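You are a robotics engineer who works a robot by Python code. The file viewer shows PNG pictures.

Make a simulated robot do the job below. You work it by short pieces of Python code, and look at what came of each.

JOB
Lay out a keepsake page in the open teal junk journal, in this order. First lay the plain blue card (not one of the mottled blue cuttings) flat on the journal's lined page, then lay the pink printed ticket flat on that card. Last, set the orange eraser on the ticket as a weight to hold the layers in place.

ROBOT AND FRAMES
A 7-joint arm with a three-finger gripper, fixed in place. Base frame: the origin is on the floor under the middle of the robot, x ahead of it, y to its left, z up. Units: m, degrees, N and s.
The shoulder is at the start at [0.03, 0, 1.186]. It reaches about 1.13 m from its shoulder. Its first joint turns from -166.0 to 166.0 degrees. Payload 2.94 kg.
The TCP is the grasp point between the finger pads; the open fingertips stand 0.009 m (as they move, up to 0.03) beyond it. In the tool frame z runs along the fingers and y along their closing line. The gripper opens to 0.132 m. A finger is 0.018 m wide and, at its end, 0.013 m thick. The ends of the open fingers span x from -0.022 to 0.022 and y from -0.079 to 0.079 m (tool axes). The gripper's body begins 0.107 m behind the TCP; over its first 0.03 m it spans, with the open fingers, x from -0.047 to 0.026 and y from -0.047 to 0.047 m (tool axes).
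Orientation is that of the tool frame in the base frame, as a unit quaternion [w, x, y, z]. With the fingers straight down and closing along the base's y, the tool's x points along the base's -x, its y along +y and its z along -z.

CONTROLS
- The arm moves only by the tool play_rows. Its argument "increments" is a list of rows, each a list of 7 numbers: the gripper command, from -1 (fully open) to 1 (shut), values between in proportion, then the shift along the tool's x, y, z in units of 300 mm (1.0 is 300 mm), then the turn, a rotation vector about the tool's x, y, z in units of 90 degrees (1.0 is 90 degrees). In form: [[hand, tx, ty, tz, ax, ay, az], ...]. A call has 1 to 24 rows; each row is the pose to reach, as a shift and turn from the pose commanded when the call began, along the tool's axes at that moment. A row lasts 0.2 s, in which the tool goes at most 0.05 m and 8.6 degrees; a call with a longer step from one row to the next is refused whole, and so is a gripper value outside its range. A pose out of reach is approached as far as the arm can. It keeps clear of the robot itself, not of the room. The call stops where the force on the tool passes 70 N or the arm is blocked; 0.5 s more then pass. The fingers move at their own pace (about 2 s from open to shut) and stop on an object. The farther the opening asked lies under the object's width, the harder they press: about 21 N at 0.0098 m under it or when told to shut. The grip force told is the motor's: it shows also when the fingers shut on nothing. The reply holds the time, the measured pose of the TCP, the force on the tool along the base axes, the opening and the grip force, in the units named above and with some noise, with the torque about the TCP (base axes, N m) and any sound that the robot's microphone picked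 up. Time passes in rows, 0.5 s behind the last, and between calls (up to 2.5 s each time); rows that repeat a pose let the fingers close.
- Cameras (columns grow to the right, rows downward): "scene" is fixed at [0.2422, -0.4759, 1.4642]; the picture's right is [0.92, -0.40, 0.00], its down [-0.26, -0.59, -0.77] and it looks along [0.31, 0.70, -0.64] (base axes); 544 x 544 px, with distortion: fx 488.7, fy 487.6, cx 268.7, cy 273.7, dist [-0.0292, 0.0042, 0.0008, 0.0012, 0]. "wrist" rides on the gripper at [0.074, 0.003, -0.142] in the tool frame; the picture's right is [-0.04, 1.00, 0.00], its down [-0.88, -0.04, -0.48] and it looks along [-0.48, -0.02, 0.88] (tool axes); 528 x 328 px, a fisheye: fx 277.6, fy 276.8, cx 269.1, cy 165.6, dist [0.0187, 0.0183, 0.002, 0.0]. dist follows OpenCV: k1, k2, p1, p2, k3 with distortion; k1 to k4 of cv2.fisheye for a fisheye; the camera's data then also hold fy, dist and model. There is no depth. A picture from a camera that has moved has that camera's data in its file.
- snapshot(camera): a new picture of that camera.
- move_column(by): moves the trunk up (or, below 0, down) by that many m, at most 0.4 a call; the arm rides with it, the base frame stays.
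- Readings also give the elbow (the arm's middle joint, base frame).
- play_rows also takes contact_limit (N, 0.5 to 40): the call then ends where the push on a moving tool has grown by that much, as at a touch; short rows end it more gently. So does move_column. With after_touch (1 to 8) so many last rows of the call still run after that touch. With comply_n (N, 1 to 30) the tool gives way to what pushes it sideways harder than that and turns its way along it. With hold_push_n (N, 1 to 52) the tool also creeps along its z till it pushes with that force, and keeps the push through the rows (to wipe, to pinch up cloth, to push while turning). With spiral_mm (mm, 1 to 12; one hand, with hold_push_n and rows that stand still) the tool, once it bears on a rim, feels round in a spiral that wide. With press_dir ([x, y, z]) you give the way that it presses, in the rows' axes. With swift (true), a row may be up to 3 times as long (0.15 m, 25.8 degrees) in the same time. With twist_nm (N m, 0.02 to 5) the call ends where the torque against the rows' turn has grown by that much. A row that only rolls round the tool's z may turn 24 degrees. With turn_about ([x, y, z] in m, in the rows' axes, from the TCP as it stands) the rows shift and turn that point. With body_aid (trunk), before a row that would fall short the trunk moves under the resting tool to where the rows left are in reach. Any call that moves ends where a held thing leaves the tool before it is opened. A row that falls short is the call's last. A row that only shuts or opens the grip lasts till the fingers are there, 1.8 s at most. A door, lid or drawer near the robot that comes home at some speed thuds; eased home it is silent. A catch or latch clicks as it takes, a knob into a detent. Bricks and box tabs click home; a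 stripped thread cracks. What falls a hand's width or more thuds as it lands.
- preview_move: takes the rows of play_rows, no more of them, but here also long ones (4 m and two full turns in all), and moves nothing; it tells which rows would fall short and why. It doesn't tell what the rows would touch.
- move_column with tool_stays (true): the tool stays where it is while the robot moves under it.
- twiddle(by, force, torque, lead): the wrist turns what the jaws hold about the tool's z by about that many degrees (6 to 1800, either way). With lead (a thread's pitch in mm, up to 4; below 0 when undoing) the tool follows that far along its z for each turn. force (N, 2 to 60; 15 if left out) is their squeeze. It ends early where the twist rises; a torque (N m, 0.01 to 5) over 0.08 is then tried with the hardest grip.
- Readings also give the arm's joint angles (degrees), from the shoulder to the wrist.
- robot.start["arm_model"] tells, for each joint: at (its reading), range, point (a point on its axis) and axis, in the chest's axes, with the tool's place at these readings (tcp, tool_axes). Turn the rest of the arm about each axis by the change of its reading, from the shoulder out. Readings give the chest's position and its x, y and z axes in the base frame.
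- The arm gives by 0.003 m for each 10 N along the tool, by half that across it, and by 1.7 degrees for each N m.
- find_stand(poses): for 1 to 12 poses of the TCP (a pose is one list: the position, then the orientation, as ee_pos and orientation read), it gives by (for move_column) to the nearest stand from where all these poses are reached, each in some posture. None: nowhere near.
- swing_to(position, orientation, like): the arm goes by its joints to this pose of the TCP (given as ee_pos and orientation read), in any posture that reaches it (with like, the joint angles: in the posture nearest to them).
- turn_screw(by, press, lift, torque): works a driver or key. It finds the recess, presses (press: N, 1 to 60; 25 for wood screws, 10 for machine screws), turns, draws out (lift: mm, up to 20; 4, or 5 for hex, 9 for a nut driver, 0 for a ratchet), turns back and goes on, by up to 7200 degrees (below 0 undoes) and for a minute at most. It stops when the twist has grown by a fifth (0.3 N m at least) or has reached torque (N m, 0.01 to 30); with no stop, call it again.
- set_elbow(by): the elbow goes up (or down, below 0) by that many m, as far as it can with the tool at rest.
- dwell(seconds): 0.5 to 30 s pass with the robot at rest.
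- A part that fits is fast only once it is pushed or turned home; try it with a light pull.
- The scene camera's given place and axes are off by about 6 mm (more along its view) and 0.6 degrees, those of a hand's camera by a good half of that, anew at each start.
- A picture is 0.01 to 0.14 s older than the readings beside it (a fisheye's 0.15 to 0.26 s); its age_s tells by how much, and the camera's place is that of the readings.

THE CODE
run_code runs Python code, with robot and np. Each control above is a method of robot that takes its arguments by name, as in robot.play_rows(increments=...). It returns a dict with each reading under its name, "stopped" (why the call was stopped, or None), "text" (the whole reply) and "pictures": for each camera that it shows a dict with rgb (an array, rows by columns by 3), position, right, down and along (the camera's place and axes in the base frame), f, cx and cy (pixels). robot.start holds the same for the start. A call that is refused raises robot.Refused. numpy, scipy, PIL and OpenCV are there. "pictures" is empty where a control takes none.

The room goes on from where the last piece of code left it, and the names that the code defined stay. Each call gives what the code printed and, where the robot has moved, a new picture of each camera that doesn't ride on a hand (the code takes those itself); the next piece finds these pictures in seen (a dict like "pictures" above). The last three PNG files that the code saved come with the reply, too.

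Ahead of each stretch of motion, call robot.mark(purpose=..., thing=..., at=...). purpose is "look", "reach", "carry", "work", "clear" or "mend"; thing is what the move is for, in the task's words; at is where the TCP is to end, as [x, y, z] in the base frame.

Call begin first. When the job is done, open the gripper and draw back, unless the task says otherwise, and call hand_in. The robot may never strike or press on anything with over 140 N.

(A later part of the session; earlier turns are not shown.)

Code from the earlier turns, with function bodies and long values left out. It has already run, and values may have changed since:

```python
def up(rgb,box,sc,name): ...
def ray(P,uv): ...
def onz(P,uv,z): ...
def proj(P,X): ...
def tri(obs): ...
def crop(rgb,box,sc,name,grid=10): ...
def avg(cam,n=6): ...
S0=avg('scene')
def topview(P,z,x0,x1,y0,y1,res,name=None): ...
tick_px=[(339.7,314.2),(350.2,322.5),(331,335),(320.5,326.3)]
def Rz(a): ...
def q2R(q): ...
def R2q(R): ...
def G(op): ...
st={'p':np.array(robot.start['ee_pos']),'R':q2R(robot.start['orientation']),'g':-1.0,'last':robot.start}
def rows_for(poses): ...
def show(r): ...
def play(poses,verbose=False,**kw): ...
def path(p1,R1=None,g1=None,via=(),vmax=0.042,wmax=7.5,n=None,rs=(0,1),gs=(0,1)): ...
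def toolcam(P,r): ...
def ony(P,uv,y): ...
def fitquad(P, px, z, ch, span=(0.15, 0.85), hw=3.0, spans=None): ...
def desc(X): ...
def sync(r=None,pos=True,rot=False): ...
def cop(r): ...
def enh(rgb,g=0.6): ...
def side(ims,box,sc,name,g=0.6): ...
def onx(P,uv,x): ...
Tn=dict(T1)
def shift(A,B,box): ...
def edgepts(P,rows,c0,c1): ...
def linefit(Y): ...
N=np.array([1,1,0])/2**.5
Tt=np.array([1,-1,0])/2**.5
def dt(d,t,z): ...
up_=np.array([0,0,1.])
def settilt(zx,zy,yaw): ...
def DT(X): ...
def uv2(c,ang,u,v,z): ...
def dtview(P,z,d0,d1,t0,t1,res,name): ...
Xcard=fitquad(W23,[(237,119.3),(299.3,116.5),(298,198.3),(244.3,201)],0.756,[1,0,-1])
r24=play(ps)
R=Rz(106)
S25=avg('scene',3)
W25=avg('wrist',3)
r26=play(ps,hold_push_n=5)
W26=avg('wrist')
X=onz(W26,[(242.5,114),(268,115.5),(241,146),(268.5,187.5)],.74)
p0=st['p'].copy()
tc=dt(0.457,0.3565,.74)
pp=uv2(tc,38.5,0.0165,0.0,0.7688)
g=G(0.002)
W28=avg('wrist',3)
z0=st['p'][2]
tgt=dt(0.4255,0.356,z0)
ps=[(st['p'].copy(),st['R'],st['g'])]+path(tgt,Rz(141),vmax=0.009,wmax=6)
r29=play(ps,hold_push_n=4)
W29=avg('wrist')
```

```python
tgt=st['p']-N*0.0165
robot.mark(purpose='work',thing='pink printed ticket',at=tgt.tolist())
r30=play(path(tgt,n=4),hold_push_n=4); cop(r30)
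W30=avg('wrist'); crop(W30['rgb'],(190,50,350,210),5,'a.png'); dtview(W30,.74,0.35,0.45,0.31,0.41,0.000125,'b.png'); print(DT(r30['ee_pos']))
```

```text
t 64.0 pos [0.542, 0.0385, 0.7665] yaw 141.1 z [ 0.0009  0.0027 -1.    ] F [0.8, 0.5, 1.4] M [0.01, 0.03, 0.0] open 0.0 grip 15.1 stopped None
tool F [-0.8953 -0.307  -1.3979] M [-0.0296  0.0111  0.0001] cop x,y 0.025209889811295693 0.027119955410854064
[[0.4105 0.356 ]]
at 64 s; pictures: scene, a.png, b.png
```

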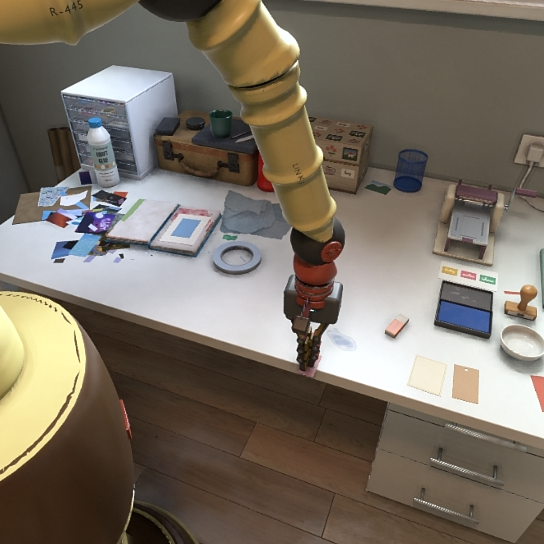

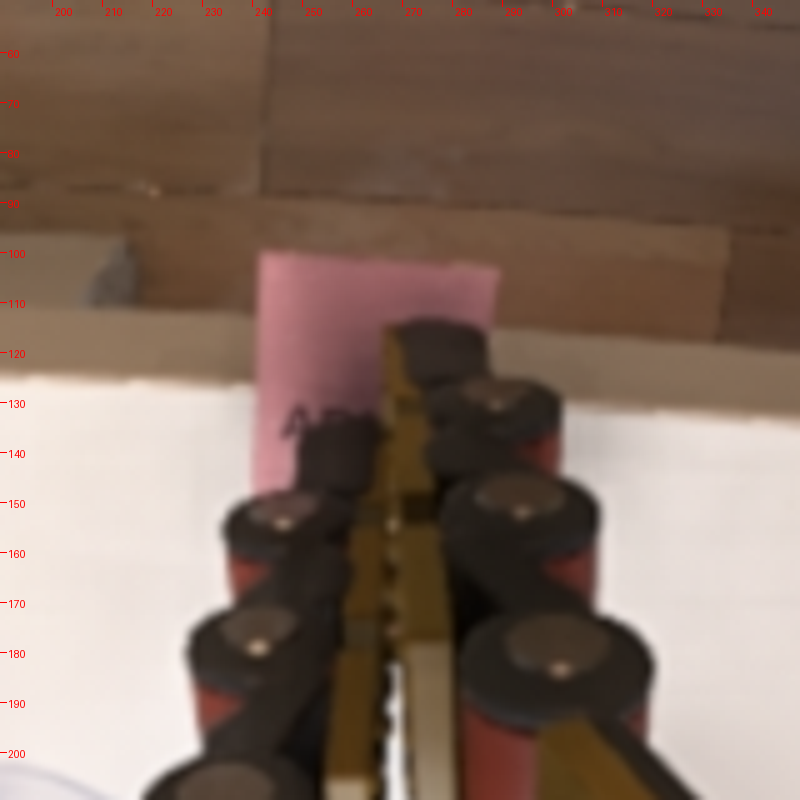

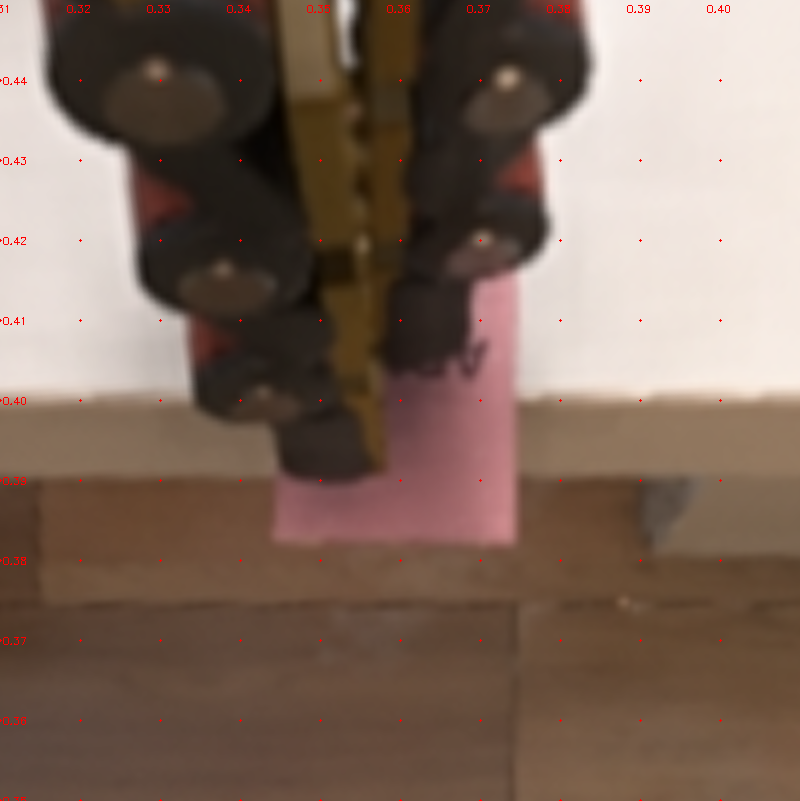

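```python
tgt=st['p']-N*0.0068
robot.mark(purpose='work',thing='pink printed ticket',at=tgt.tolist())
r31=play(path(tgt,n=2),hold_push_n=4); cop(r31)
W31=avg('wrist'); crop(W31['rgb'],(190,50,350,210),5,'a.png'); dtview(W31,.74,0.35,0.45,0.31,0.41,0.000125,'b.png'); print(DT(r31['ee_pos']))
```

```text
t 64.8 pos [0.5374, 0.0327, 0.7661] yaw 140.9 z [ 0.0009  0.0027 -1.    ] F [1.2, 0.6, 4.4] M [0.04, -0.02, 0.01] open 0.0 grip 15.1 stopped None
tool F [-1.2339 -0.5493 -4.3972] M [-0.0097 -0.0437 -0.01  ] cop x,y -0.002350335651032051 0.005581320624487338
[[0.4031 0.3569]]
at 65 s; pictures: scene, a.png, b.png
```

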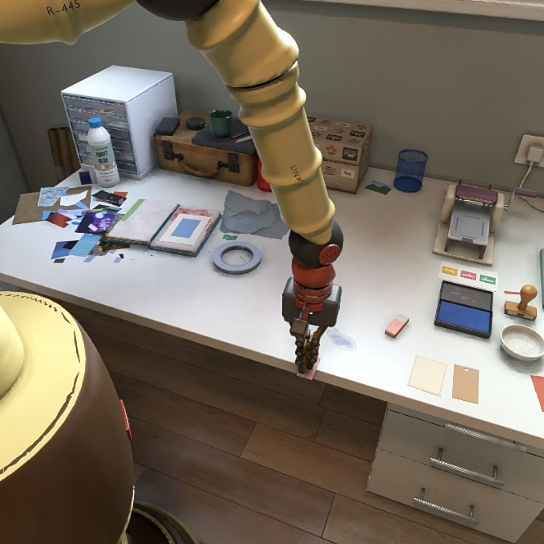

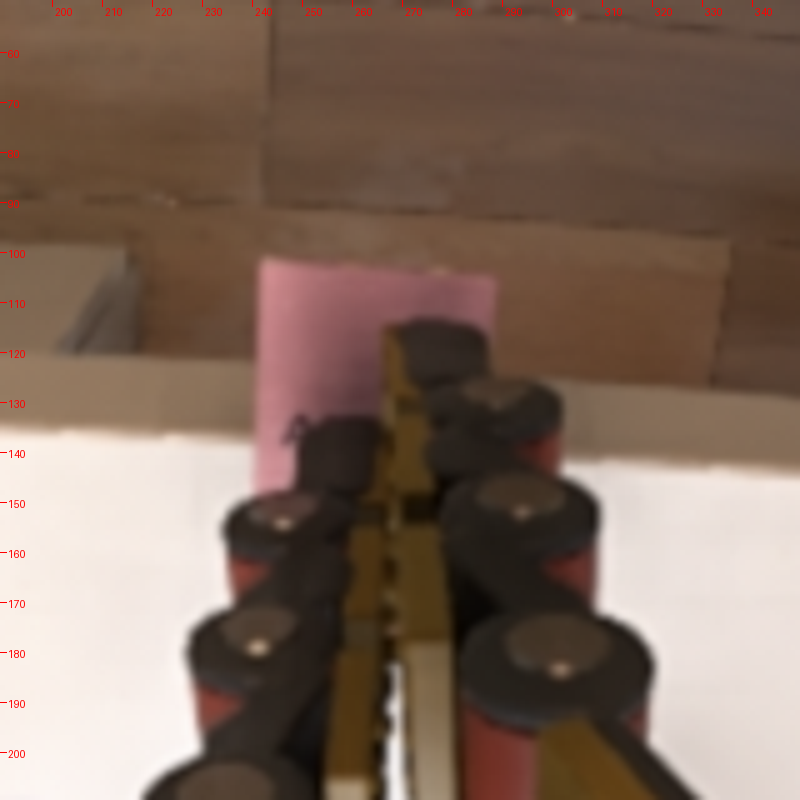

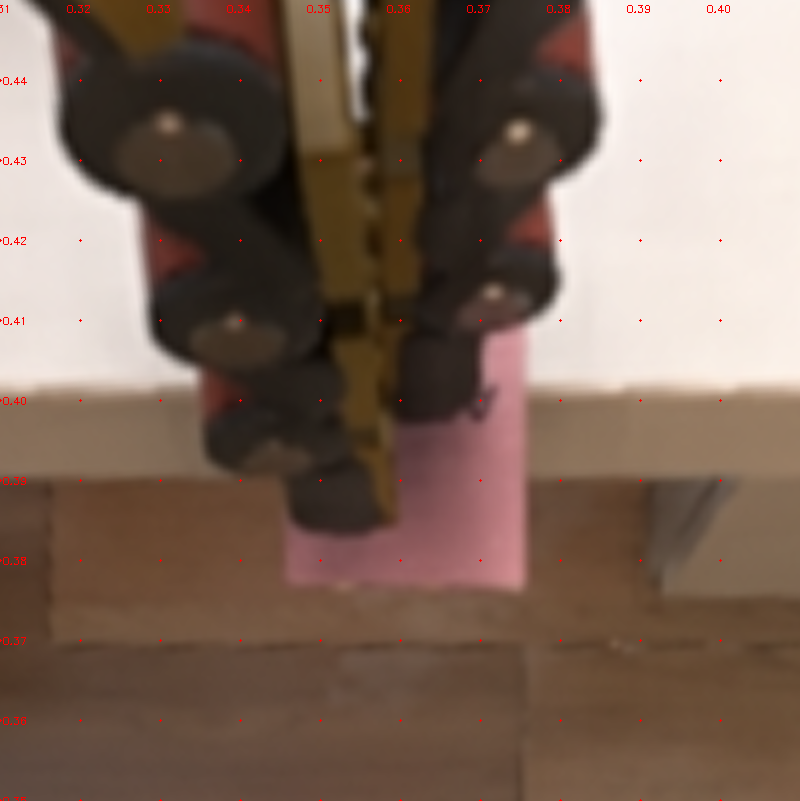

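```python
p0=st['p'].copy(); settilt(0.001,0.002,141.0)
tgt=dt(0.3755,0.3595,0.776)
robot.mark(purpose='reach',thing='pink printed ticket',at=dt(0.3755,0.3595,0.765).tolist())
p1=p0+N*0.0015
ps=[(p1,st['R'],st['g']),(p1+up_*0.003,st['R'],st['g']),(p1+up_*0.008,st['R'],st['g'])]
for s,h,o in ((0.1,0.012,0.004),(0.35,0.0135,0.016),(0.65,0.013,0.029),(0.9,0.012,0.042),(1,0.011,0.042)):
    p=p1+(tgt-p1)*s; p[2]=p0[2]+h
    ps.append((p,Rz(141+(135-141)*s),G(o)))
r32=play(ps)
W32=avg('wrist'); crop(W32['rgb'],(200,90,340,230),6,'a.png'); dtview(W32,.74,0.35,0.45,0.31,0.41,0.000125,'b.png'); print(DT(r32['ee_pos']))
```

```text
t 66.9 pos [0.5177, 0.0127, 0.7764] yaw 134.8 z [-0.0018 -0.0008 -1.    ] F [0.0, -0.4, 0.9] M [-0.01, -0.06, 0.02] open 0.0415 grip 0.2 stopped None
[[0.375  0.3571]]
at 67 s; pictures: scene, a.png, b.png
```

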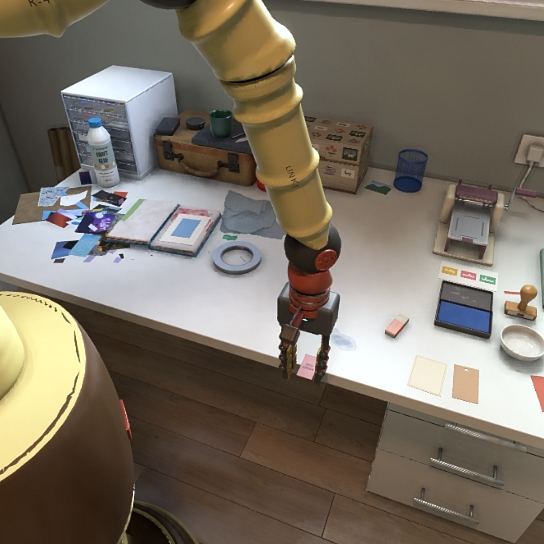

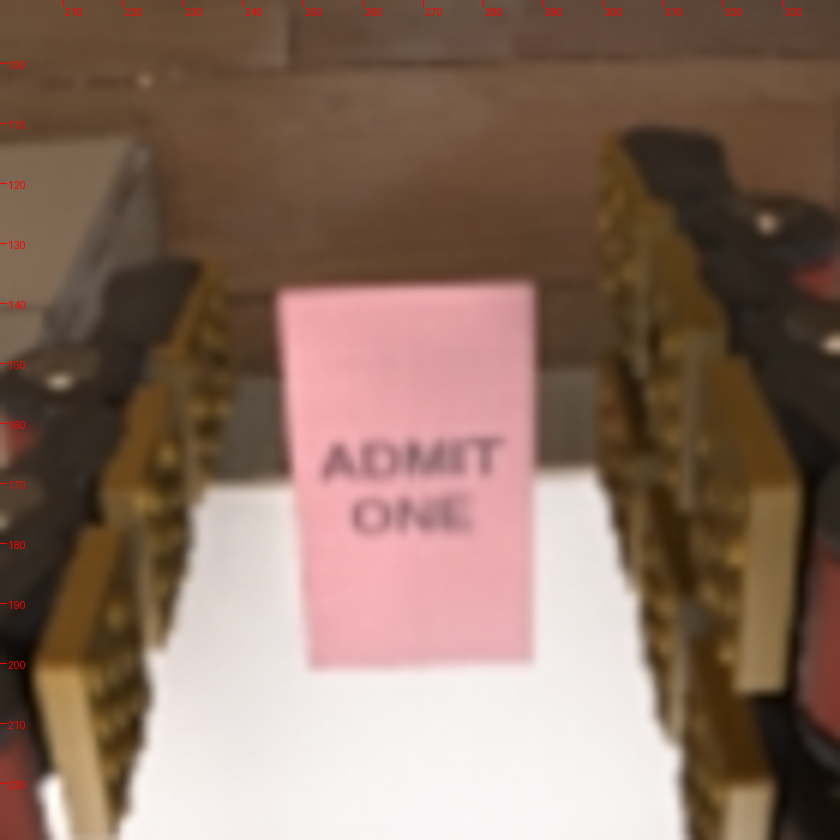

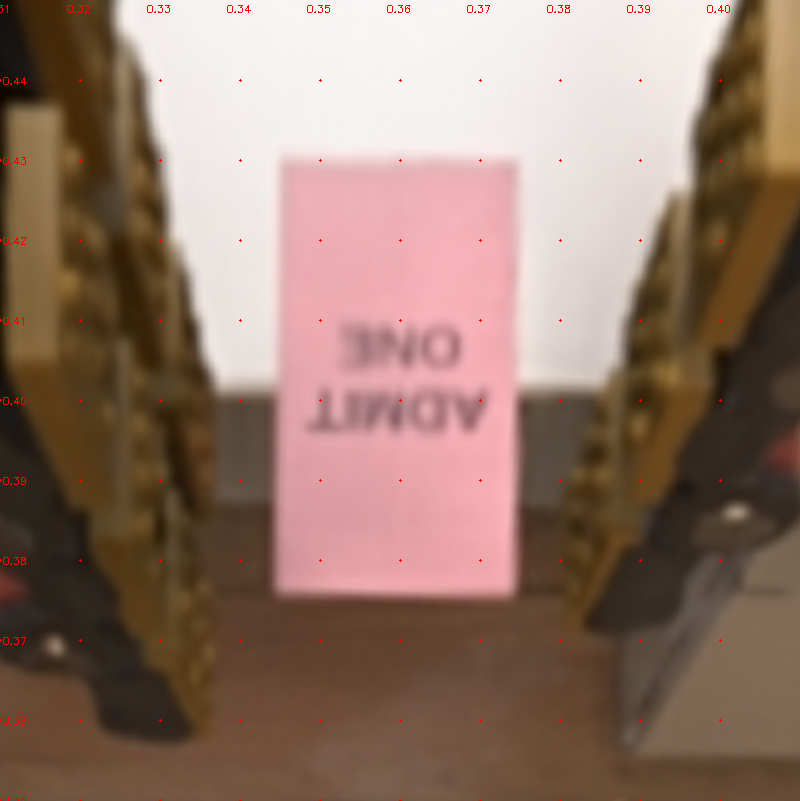

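```python
zt=0.029+(0.7764-0.7687)
Q=Tn|{'rgb':W32['rgb']}
Xq=onz(Q,[(245.5,138),(288.5,136.3),(288.3,199.7),(251,201)],zt); print(Xq); desc(Xq)
Eq=onz(Q,[(234,170.3),(246,169.8),(290,167.8),(298,167.3)],zt); print('edge',Eq)
tips=onz(Q,[(236.3,132.7),(238.8,156.5),(299.3,111.7),(299,137),(299,148),(299.3,171)],0.0285); print('tips',tips)
dx=(Eq[2:,0].mean()-(-0.0235))+0.0012; dy=Xq[:2,1].mean()*0.7+Xq[2:,1].mean()*0.3-(tips[:2,1].mean()+tips[2:,1].mean())/2
print(dx,dy)
sync(r32); settilt(-0.001,-0.0005,134.9)
R=Rz(134.7); pg=st['p']+R.apply([dx,dy,0]); 
robot.mark(purpose='reach',thing='pink printed ticket',at=[pg[0],pg[1],0.7648])
ps=[([pg[0],pg[1],z],R,st['g']) for z in (0.7735,0.771,0.7685,0.7662,0.7648)]
r33=play(ps,contact_limit=2.5)
W33=avg('wrist'); crop(W33['rgb'],(200,90,340,230),6,'a.png')
```

```text
[[ 0.     -0.0162  0.0367]
 [-0.      0.0138  0.0367]
 [-0.0541  0.0131  0.0367]
 [-0.0541 -0.0165  0.0367]]
centre [-0.027  -0.0014  0.0367] sides [0.0301 0.0541 0.0296 0.0541] angles [90.1  0.8 90.1  0.2]
edge [[-0.0255 -0.027   0.0367]
 [-0.0255 -0.018   0.0367]
 [-0.0252  0.0146  0.0367]
 [-0.0251  0.0206  0.0367]]
tips [[ 0.0075 -0.0212  0.0285]
 [-0.0102 -0.0211  0.0285]
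 [ 0.0203  0.0206  0.0285]
 [ 0.0026  0.0204  0.0285]
 [-0.0055  0.0204  0.0285]
 [-0.0236  0.0207  0.0285]]
-0.00044659898498342044 -0.001041789737522007
t 68.2 pos [0.5209, 0.0107, 0.7647] yaw 134.8 z [-0.0011 -0.0026 -1.    ] F [-0.3, 0.3, -0.2] M [-0.01, 0.03, 0.0] open 0.0415 grip 0.1 stopped None
at 68 s; pictures: scene, a.png
```

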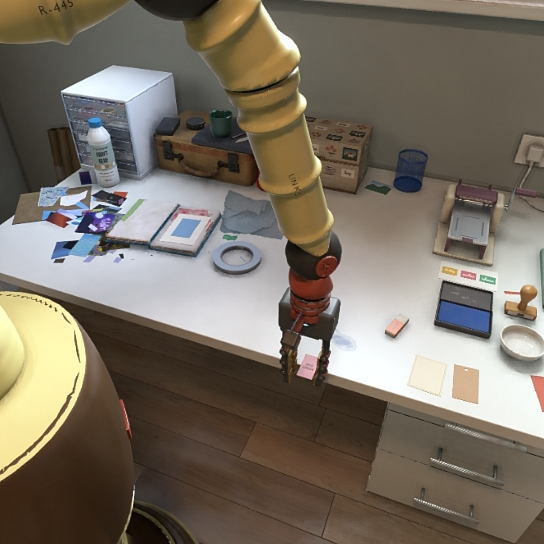

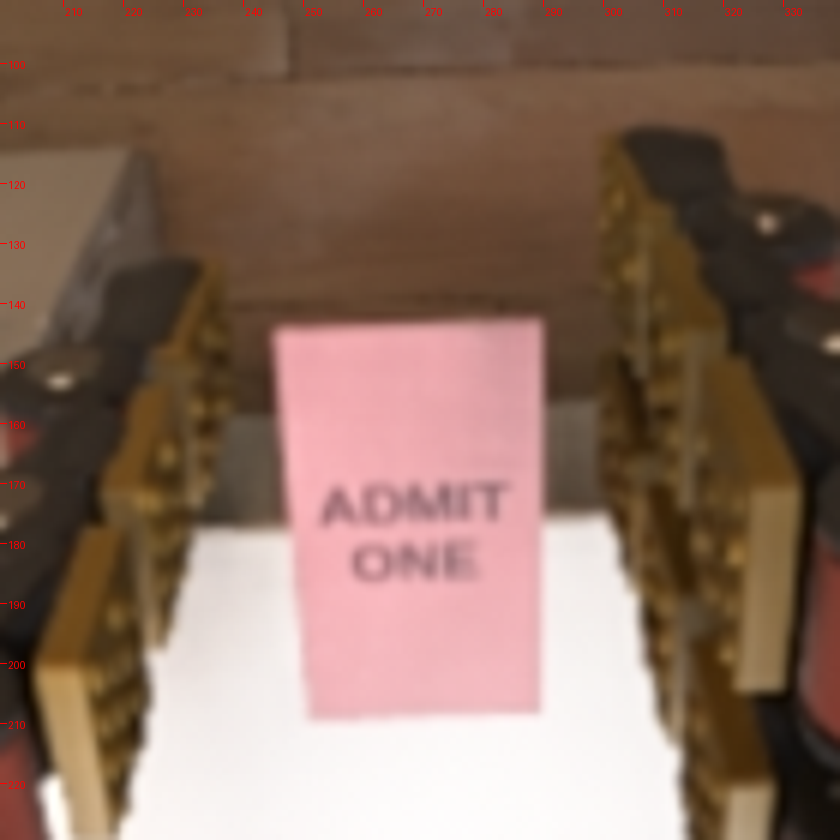

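```python
r34=play([(st['p'],st['R'],G(0.0265))]*2)
W34=avg('wrist'); crop(W34['rgb'],(200,90,340,230),6,'a.png')
```

```text
t 69.2 pos [0.5191, 0.0112, 0.764] yaw 134.9 z [ 0.0003  0.0045 -1.    ] F [0.0, -0.4, 0.3] M [0.0, 0.01, 0.0] open 0.0301 grip 5.4 stopped None
at 69 s; pictures: scene, a.png
```

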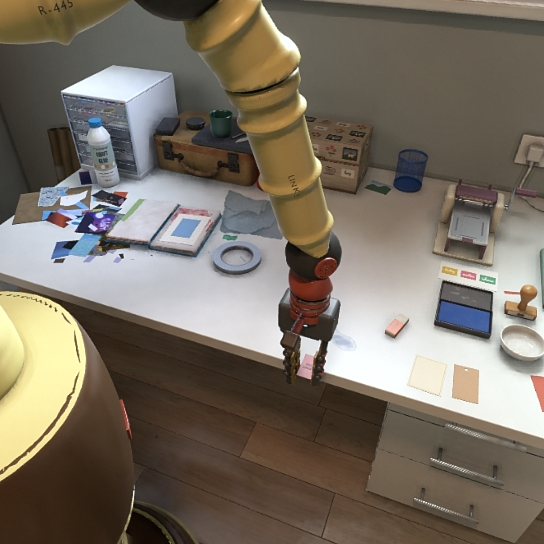

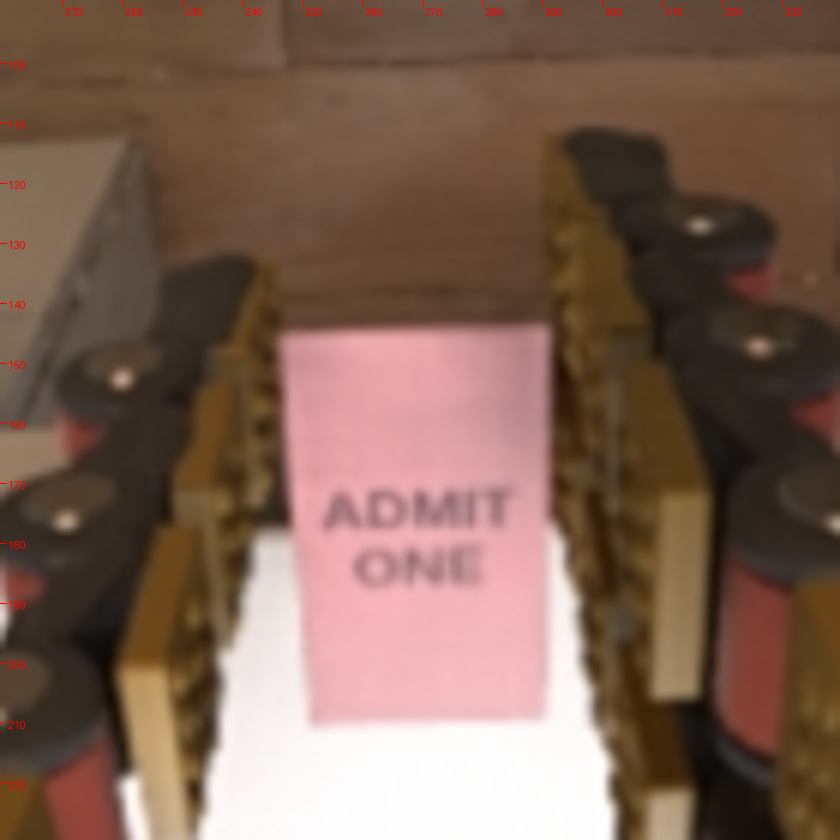

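```python
sync(r34); settilt(-0.0005,0.001,134.9)
Q=Tn|{'rgb':W34['rgb']}
Xq=onz(Q,[(246,145),(291.3,143.3),(290.3,209),(251,210.2)],0.0255); desc(Xq)
Rp=Rz(142.0); cardc=Xcard.mean(0)
tgt=cardc+Rp.apply([-Xq[:,0].mean(),0,0]); tgt[2]=0.805
robot.mark(purpose='carry',thing='pink printed ticket',at=[tgt[0],tgt[1],0.787])
p0=st['p'].copy()
ps=path(tgt,Rp,via=[p0+up_*0.07,p0+up_*0.07+N*0.08,tgt+up_*0.06-N*0.05+Tt*0.06,tgt+up_*0.04],vmax=0.036,rs=(0.15,0.9))
ps=[(p0+up_*0.002,st['R'],st['g'])]+ps
print(len(ps),np.array([p[0] for p in ps]))
r35=play(ps)
W35=avg('wrist'); crop(W35['rgb'],(190,90,350,250),6,'a.png')
```

```text
centre [-0.0276 -0.0005  0.0255] sides [0.03   0.0544 0.0299 0.0543] angles [90.2  1.  90.3  0.9]
20 [[0.5191 0.0112 0.766 ]
 [0.5193 0.0114 0.7706]
 [0.5217 0.0164 0.7887]
 [0.5254 0.0372 0.8075]
 [0.5258 0.0694 0.8195]
 [0.5231 0.104  0.827 ]
 [0.5186 0.1389 0.8322]
 [0.513  0.1739 0.8361]
 [0.5065 0.2087 0.8391]
 [0.4993 0.2435 0.8414]
 [0.4916 0.2782 0.8431]
 [0.4836 0.3129 0.8442]
 [0.4752 0.3474 0.8446]
 [0.4666 0.382  0.8443]
 [0.4578 0.4164 0.8429]
 [0.4491 0.4508 0.8401]
 [0.4409 0.4838 0.8346]
 [0.4347 0.5101 0.8252]
 [0.4324 0.5225 0.8115]
 [0.4322 0.5235 0.805 ]]
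t 73.7 pos [0.4352, 0.5241, 0.806] yaw 141.6 z [-0.0017  0.0036 -1.    ] F [0.0, -0.4, -0.4] M [0.0, -0.01, 0.01] open 0.0301 grip 5.8 stopped None
at 74 s; pictures: scene, a.png
```

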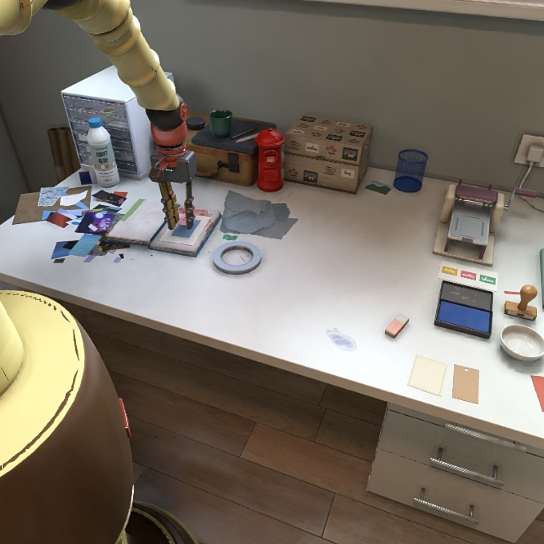

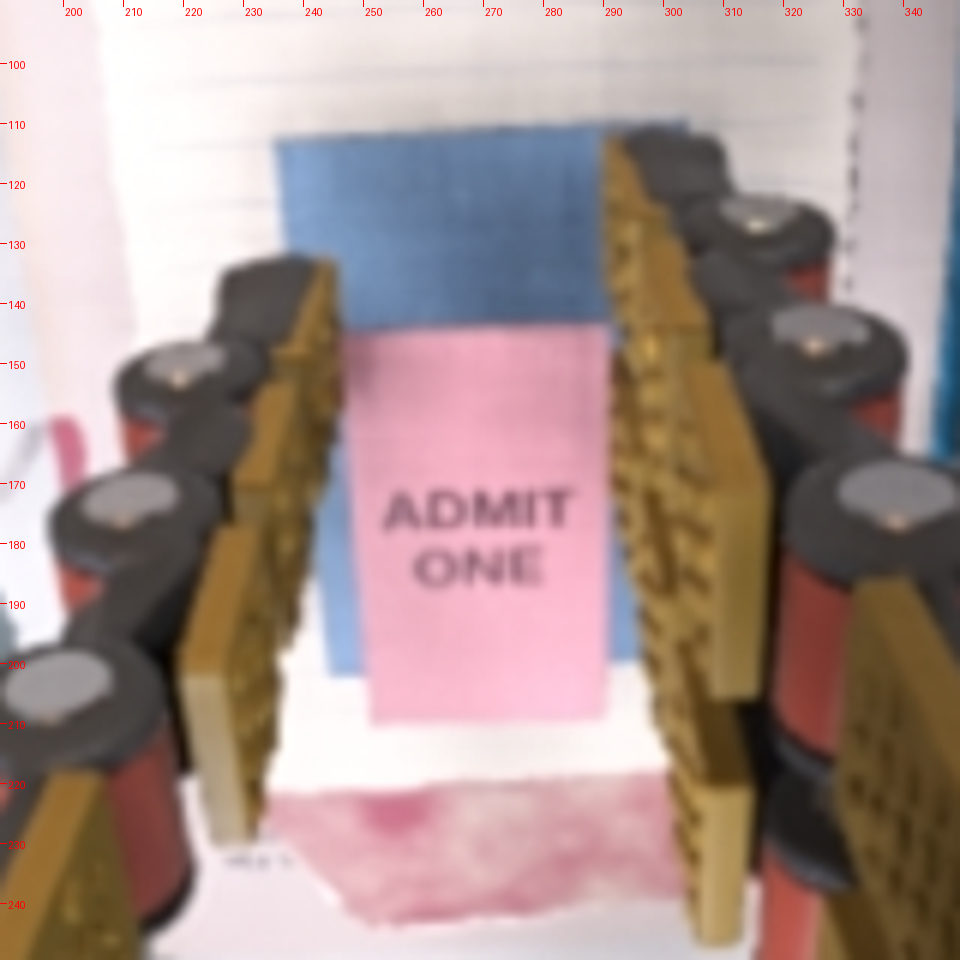

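```python
Q=Tn|{'rgb':W35['rgb']}
Xk=onz(Q,[(235,112.3),(304.3,109),(300,199.5),(244.3,202)],0.0505); desc(Xk)
off=Xk.mean(0)-Xq.mean(0); print(off)
sync(r35); settilt(-0.001,0.002,141.7)
R=Rz(142.3); pg=st['p']+R.apply([off[0],off[1],0])
robot.mark(purpose='carry',thing='pink printed ticket',at=[pg[0],pg[1],0.787])
ps=[([pg[0],pg[1],z],R,st['g']) for z in (0.801,0.796,0.792,0.7895,0.788,0.7868)]
r36=play(ps,True,contact_limit=2)
W36=avg('wrist'); crop(W36['rgb'],(190,90,350,250),6,'a.png')
S36=avg('scene'); crop(S36['rgb'],(140,195,230,265),10,'b.png')
```

```text
centre [-0.0247  0.0007  0.0505] sides [0.0503 0.0797 0.0477 0.0798] angles [89.6  1.9 89.4  0. ]
[0.003  0.0012 0.025 ]
t 75.2 pos [0.4316, 0.522, 0.7858] yaw 142.5 z [ 0.0027 -0.0009 -1.    ] F [0.0, -0.2, 0.3] M [0.0, -0.03, -0.01] open 0.0301 grip 5.8 stopped None
time: 75.2
ee_pos: [0.4316, 0.522, 0.7858]
orientation: [0.001, -0.442, 0.897, -0.001]
wrist_force: [0.0, -0.2, 0.3]
moment: [0.0, -0.03, -0.01]
opening: 0.0301
finger_force: 5.8
joint angles: [-52.4, 42.1, 32.7, 69.4, 0.0, 35.4, 0.0]
elbow: [0.259, 0.3004, 1.372]
joints allow a turn about the tool's z of: [170.0, -170.0]
trunk travel left (down, up): [-0.25, 0.29]
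chest position: [0.0046, 0.0061, 1.1851]
chest axes: [[1.0, 0.0, -0.004], [0.0, 1.0, -0.0054], [0.004, 0.0054, 1.0]]
at 75 s; pictures: scene, a.png, b.png
```

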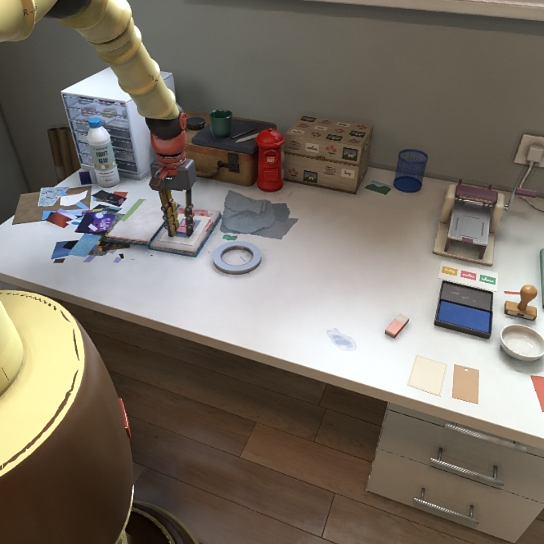

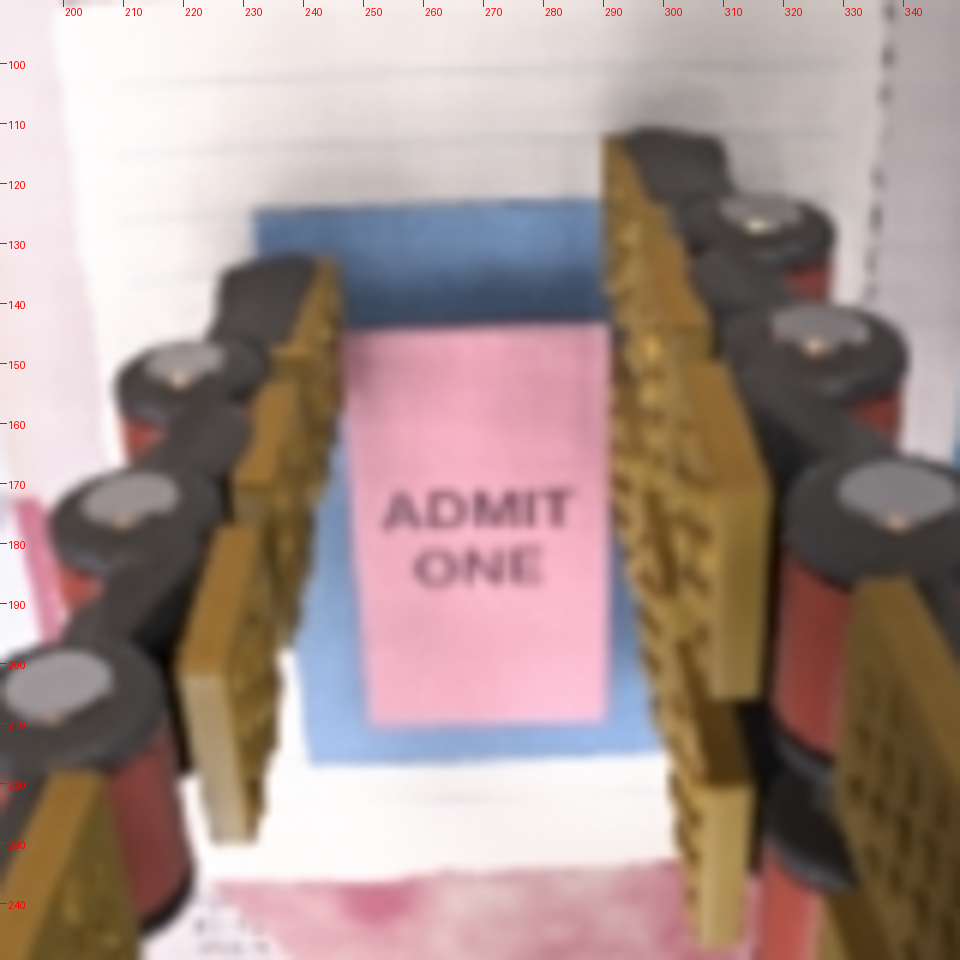

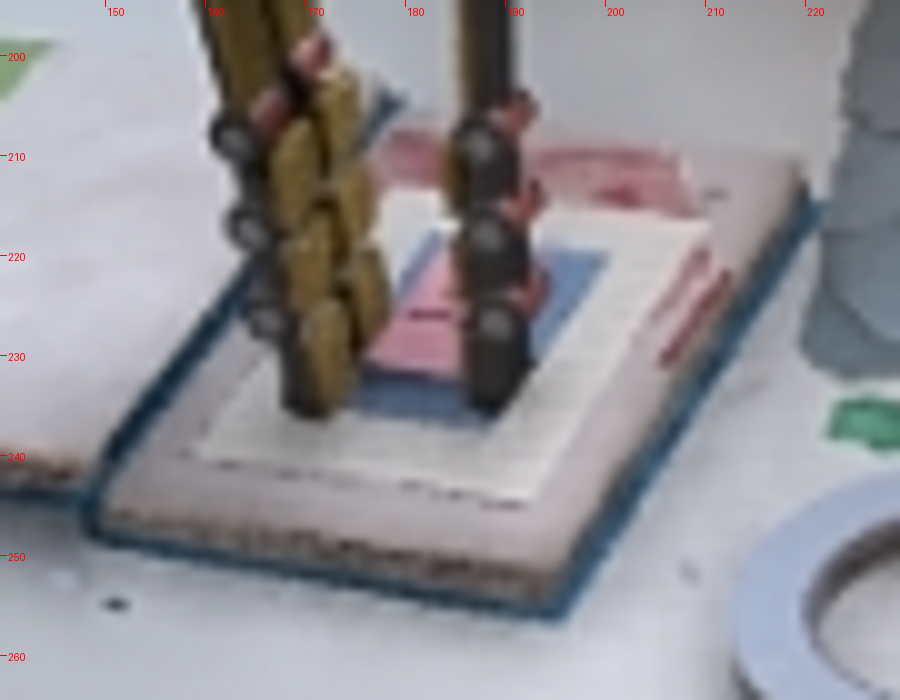

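```python
p0=st['p'].copy()
robot.mark(purpose='clear',thing='pink printed ticket',at=(p0+up_*0.04).tolist())
ps=[(p0,st['R'],G(0.040))]+[(p0+up_*h,st['R'],G(o)) for h,o in ((0.002,.04),(0.006,.04),(0.014,.04),(0.025,.045),(0.035,.05),(0.040,.05))]
r37=play(ps,True)
W37=avg('wrist'); crop(W37['rgb'],(190,70,350,230),6,'a.png')
S37=avg('scene'); crop(S37['rgb'],(370,300,425,350),14,'b.png')
```

```text
t 77.5 pos [0.4321, 0.5226, 0.8261] yaw 142.5 z [ 0.0009 -0.0018 -1.    ] F [-0.2, -0.4, 0.6] M [0.01, -0.01, -0.02] open 0.0504 grip 0.1 stopped None
time: 77.5
ee_pos: [0.4321, 0.5226, 0.8261]
orientation: [0.0, -0.442, 0.897, -0.001]
wrist_force: [-0.2, -0.4, 0.6]
moment: [0.01, -0.01, -0.02]
opening: 0.0504
finger_force: 0.1
joint angles: [-52.4, 38.4, 31.9, 71.3, 0.1, 38.1, 0.0]
elbow: [0.2513, 0.2891, 1.4009]
joints allow a turn about the tool's z of: [170.0, -170.0]
trunk travel left (down, up): [-0.25, 0.29]
chest position: [0.0045, 0.0059, 1.1851]
chest axes: [[1.0, 0.0, -0.0039], [0.0, 1.0, -0.0052], [0.0039, 0.0052, 1.0]]
at 77 s; pictures: scene, a.png, b.png
```

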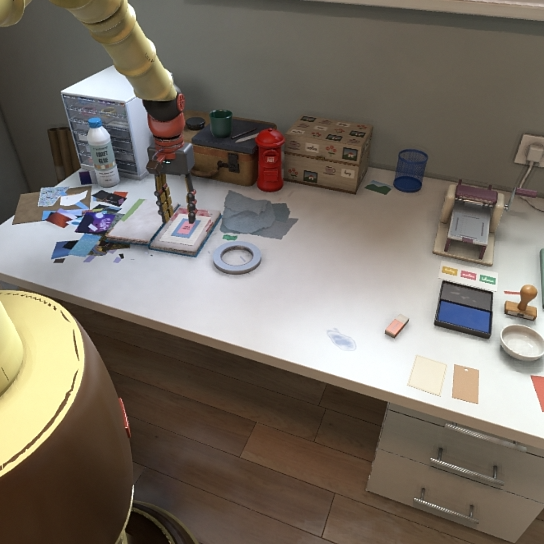

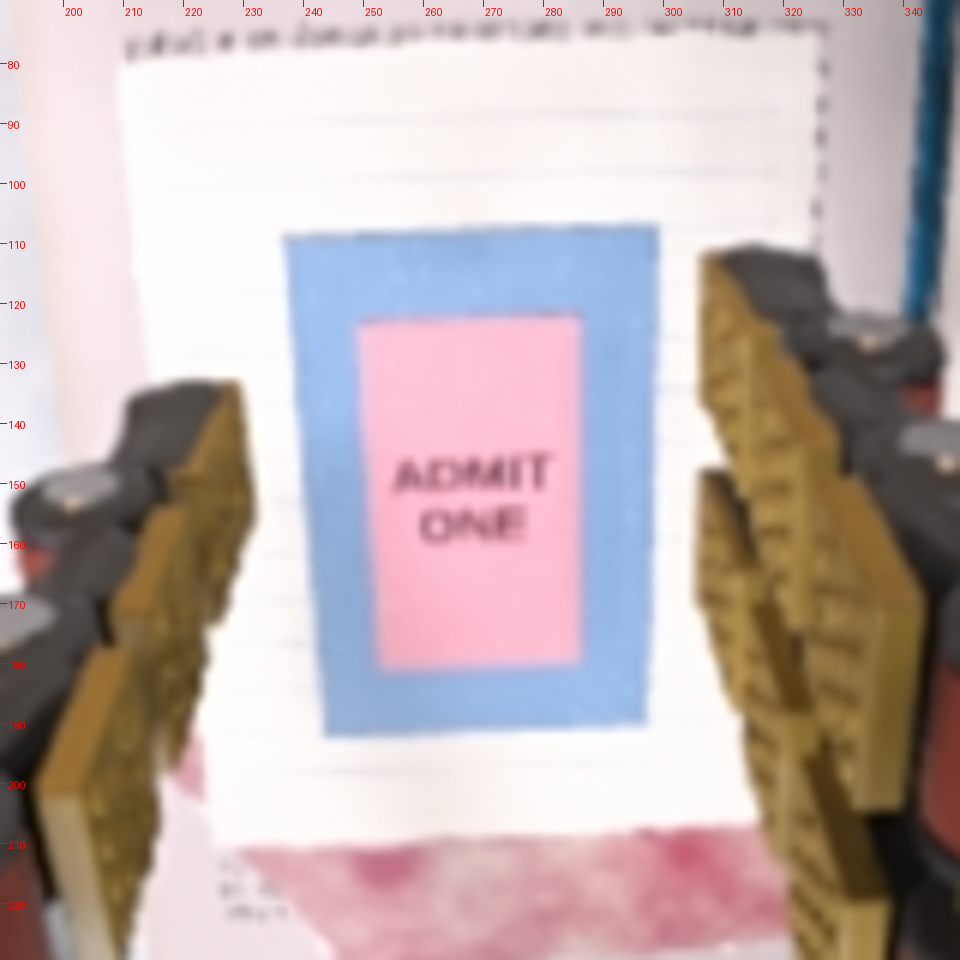

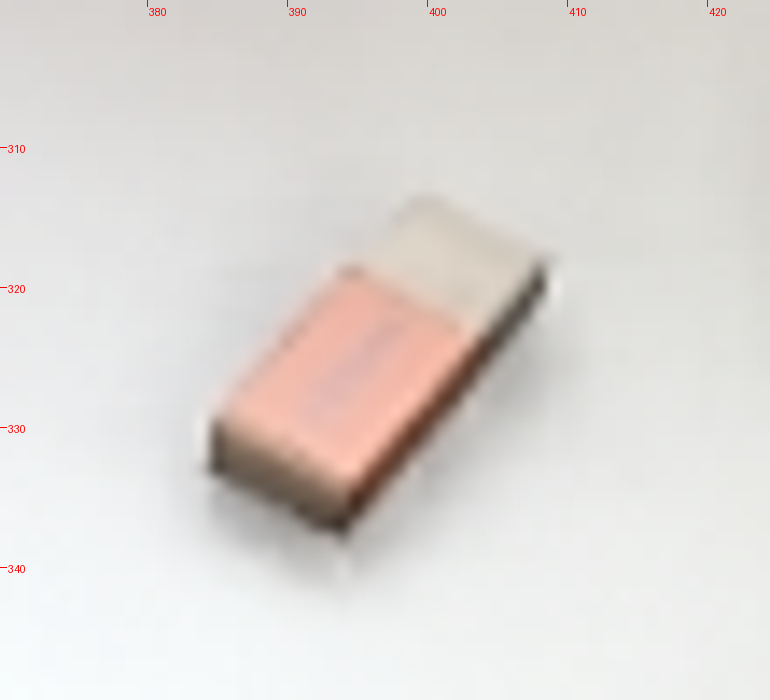

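```python
Xtk=fitquad(W37,[(248.8,122.7),(286.5,121.3),(286.2,180),(252.5,181.3)],0.756,[1,0,-1]); desc(Xtk)
Xe=onz(S37,[(399.7,313),(408.7,318),(394,334.3),(384.7,329.2)],0.751); desc(Xe)
ec=Xe.mean(0)-np.array([0.009,0.008,0])
sync(r37); st['R']=Rz(142.4)
tgt=np.array([ec[0],ec[1],0.805])
robot.mark(purpose='reach',thing='orange eraser',at=[ec[0],ec[1],0.772])
ps=path(tgt,Rz(116),G(0.05),via=[st['p']+np.array([0.04,-0.06,0.04]),tgt+up_*0.06+np.array([-0.01,0.02,0])],vmax=0.044)
print(len(ps),robot.preview_move(increments=rows_for(ps))['text'])
r38=play(ps)
W38=avg('wrist'); crop(W38['rgb'],(190,60,350,210),6,'a.png')
```

```text
centre [0.4498 0.544  0.756 ] sides [0.0305 0.0552 0.0303 0.0558] angles [141.4  51.5 142.5  51.7]
centre [0.7579 0.0552 0.751 ] sides [0.0213 0.06   0.0212 0.0608] angles [113.1  25.6 115.3  25.8]
16 every row is in reach
t 81.1 pos [0.749, 0.0459, 0.8059] yaw 115.9 z [ 0.0019  0.0004 -1.    ] F [0.3, 0.1, -0.9] M [-0.01, 0.01, 0.01] open 0.0504 grip 0.0 stopped None
at 81 s; pictures: scene, a.png
```

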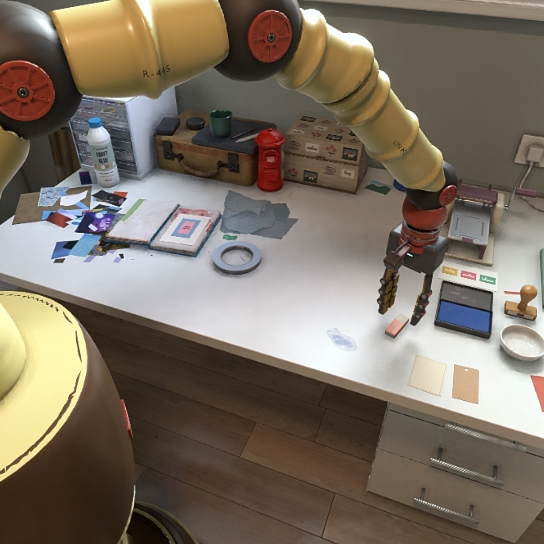

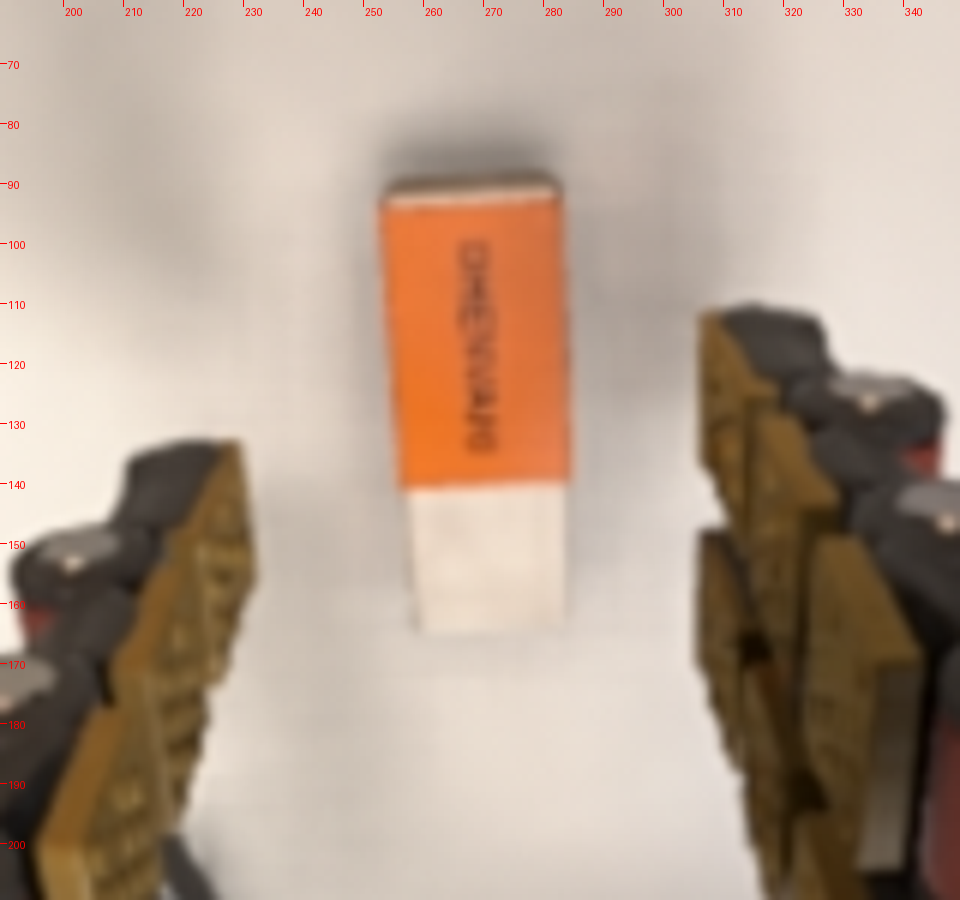

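```python
Q=Tn|{'rgb':W38['rgb']}
Xq=onz(Q,[(253.3,92),(282.5,90.3),(283.7,164.3),(259,165)],0.8059-0.751+0.001); desc(Xq); print(Xq)
Xs=onz(Q,[(252.5,94),(283.3,92.5),(284.7,139.7),(256.2,141)],0.8059-0.751+0.001); desc(Xs)
off=Xq.mean(0)+np.array([0.0012,0.0004,0])
sync(r38); settilt(0.001,0.0,115.9)
R=Rz(116.3); pg=st['p']+R.apply([off[0],off[1],0]); pg[2]=0.772
robot.mark(purpose='reach',thing='orange eraser',at=pg.tolist())
r39=play(path(pg,R,G(0.038),via=[pg+up_*0.02],vmax=0.010))
W39=avg('wrist'); crop(W39['rgb'],(190,60,350,210),6,'a.png')
```

```text
centre [-0.0019  0.0007  0.0559] sides [0.0212 0.0609 0.02   0.0604] angles [ 89.1   0.5  90.7 179.4]
[[ 0.0282 -0.0099  0.0559]
 [ 0.0285  0.0112  0.0559]
 [-0.0324  0.0107  0.0559]
 [-0.0321 -0.0093  0.0559]]
centre [0.008  0.0007 0.0559] sides [0.0224 0.0376 0.0222 0.0376] angles [ 89.7 179.8  89.7 179.4]
t 82.3 pos [0.7487, 0.0465, 0.774] yaw 116.5 z [-0.0049 -0.0053 -1.    ] F [-1.2, 0.1, 0.4] M [-0.01, 0.04, 0.02] open 0.0377 grip 0.1 stopped None
at 82 s; pictures: scene, a.png
```

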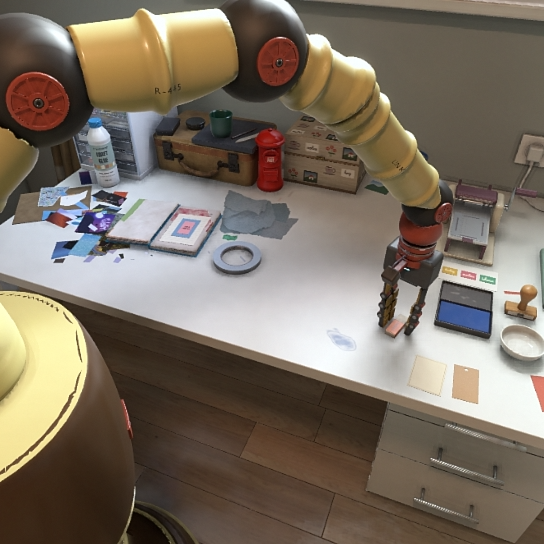

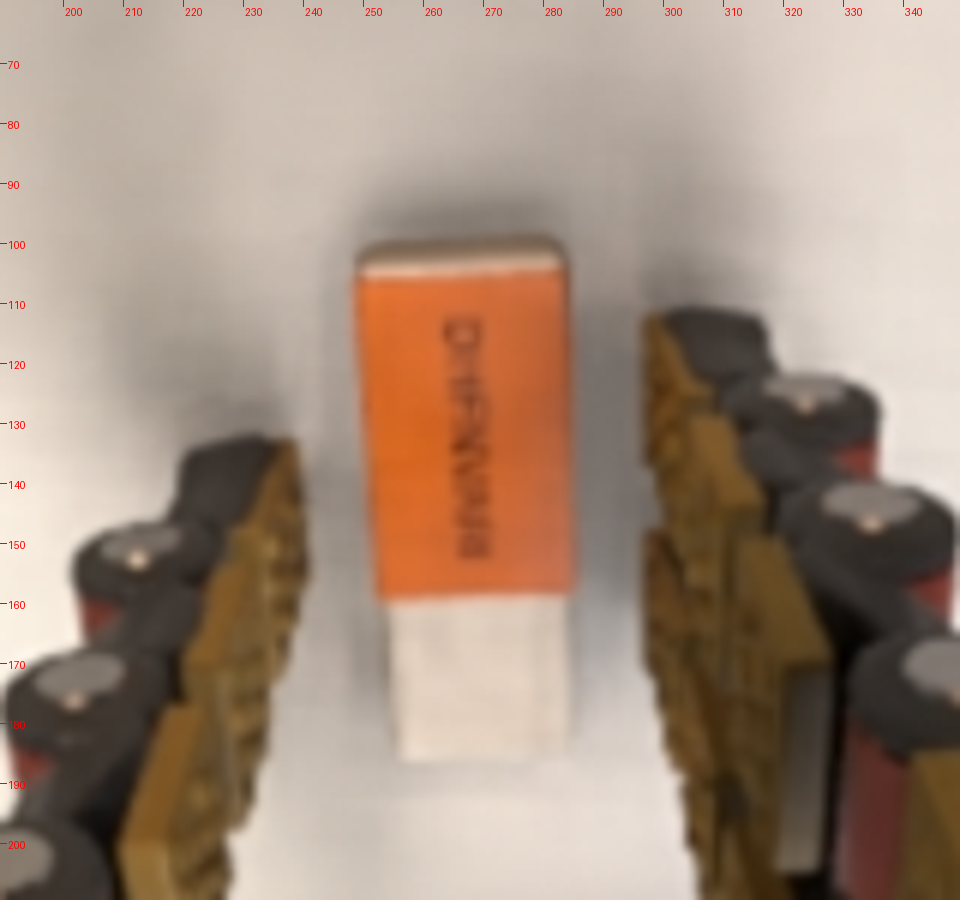

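```python
sync(r39); settilt(-0.003,-0.003,116.4)
pg=st['p']-up_*0.0015; R=Rz(116.4)
r40=play([(pg,R,G(0.031)),(pg,R,G(0.016)),(pg,R,G(0.016))])
W40=avg('wrist'); crop(W40['rgb'],(190,60,350,210),6,'a.png')
```

```text
t 83.6 pos [0.7484, 0.0483, 0.7716] yaw 116.5 z [ 0.0063 -0.0006 -1.    ] F [0.5, -0.1, 0.2] M [-0.02, 0.03, 0.01] open 0.0217 grip 12.5 stopped None
at 84 s; pictures: scene, a.png
```

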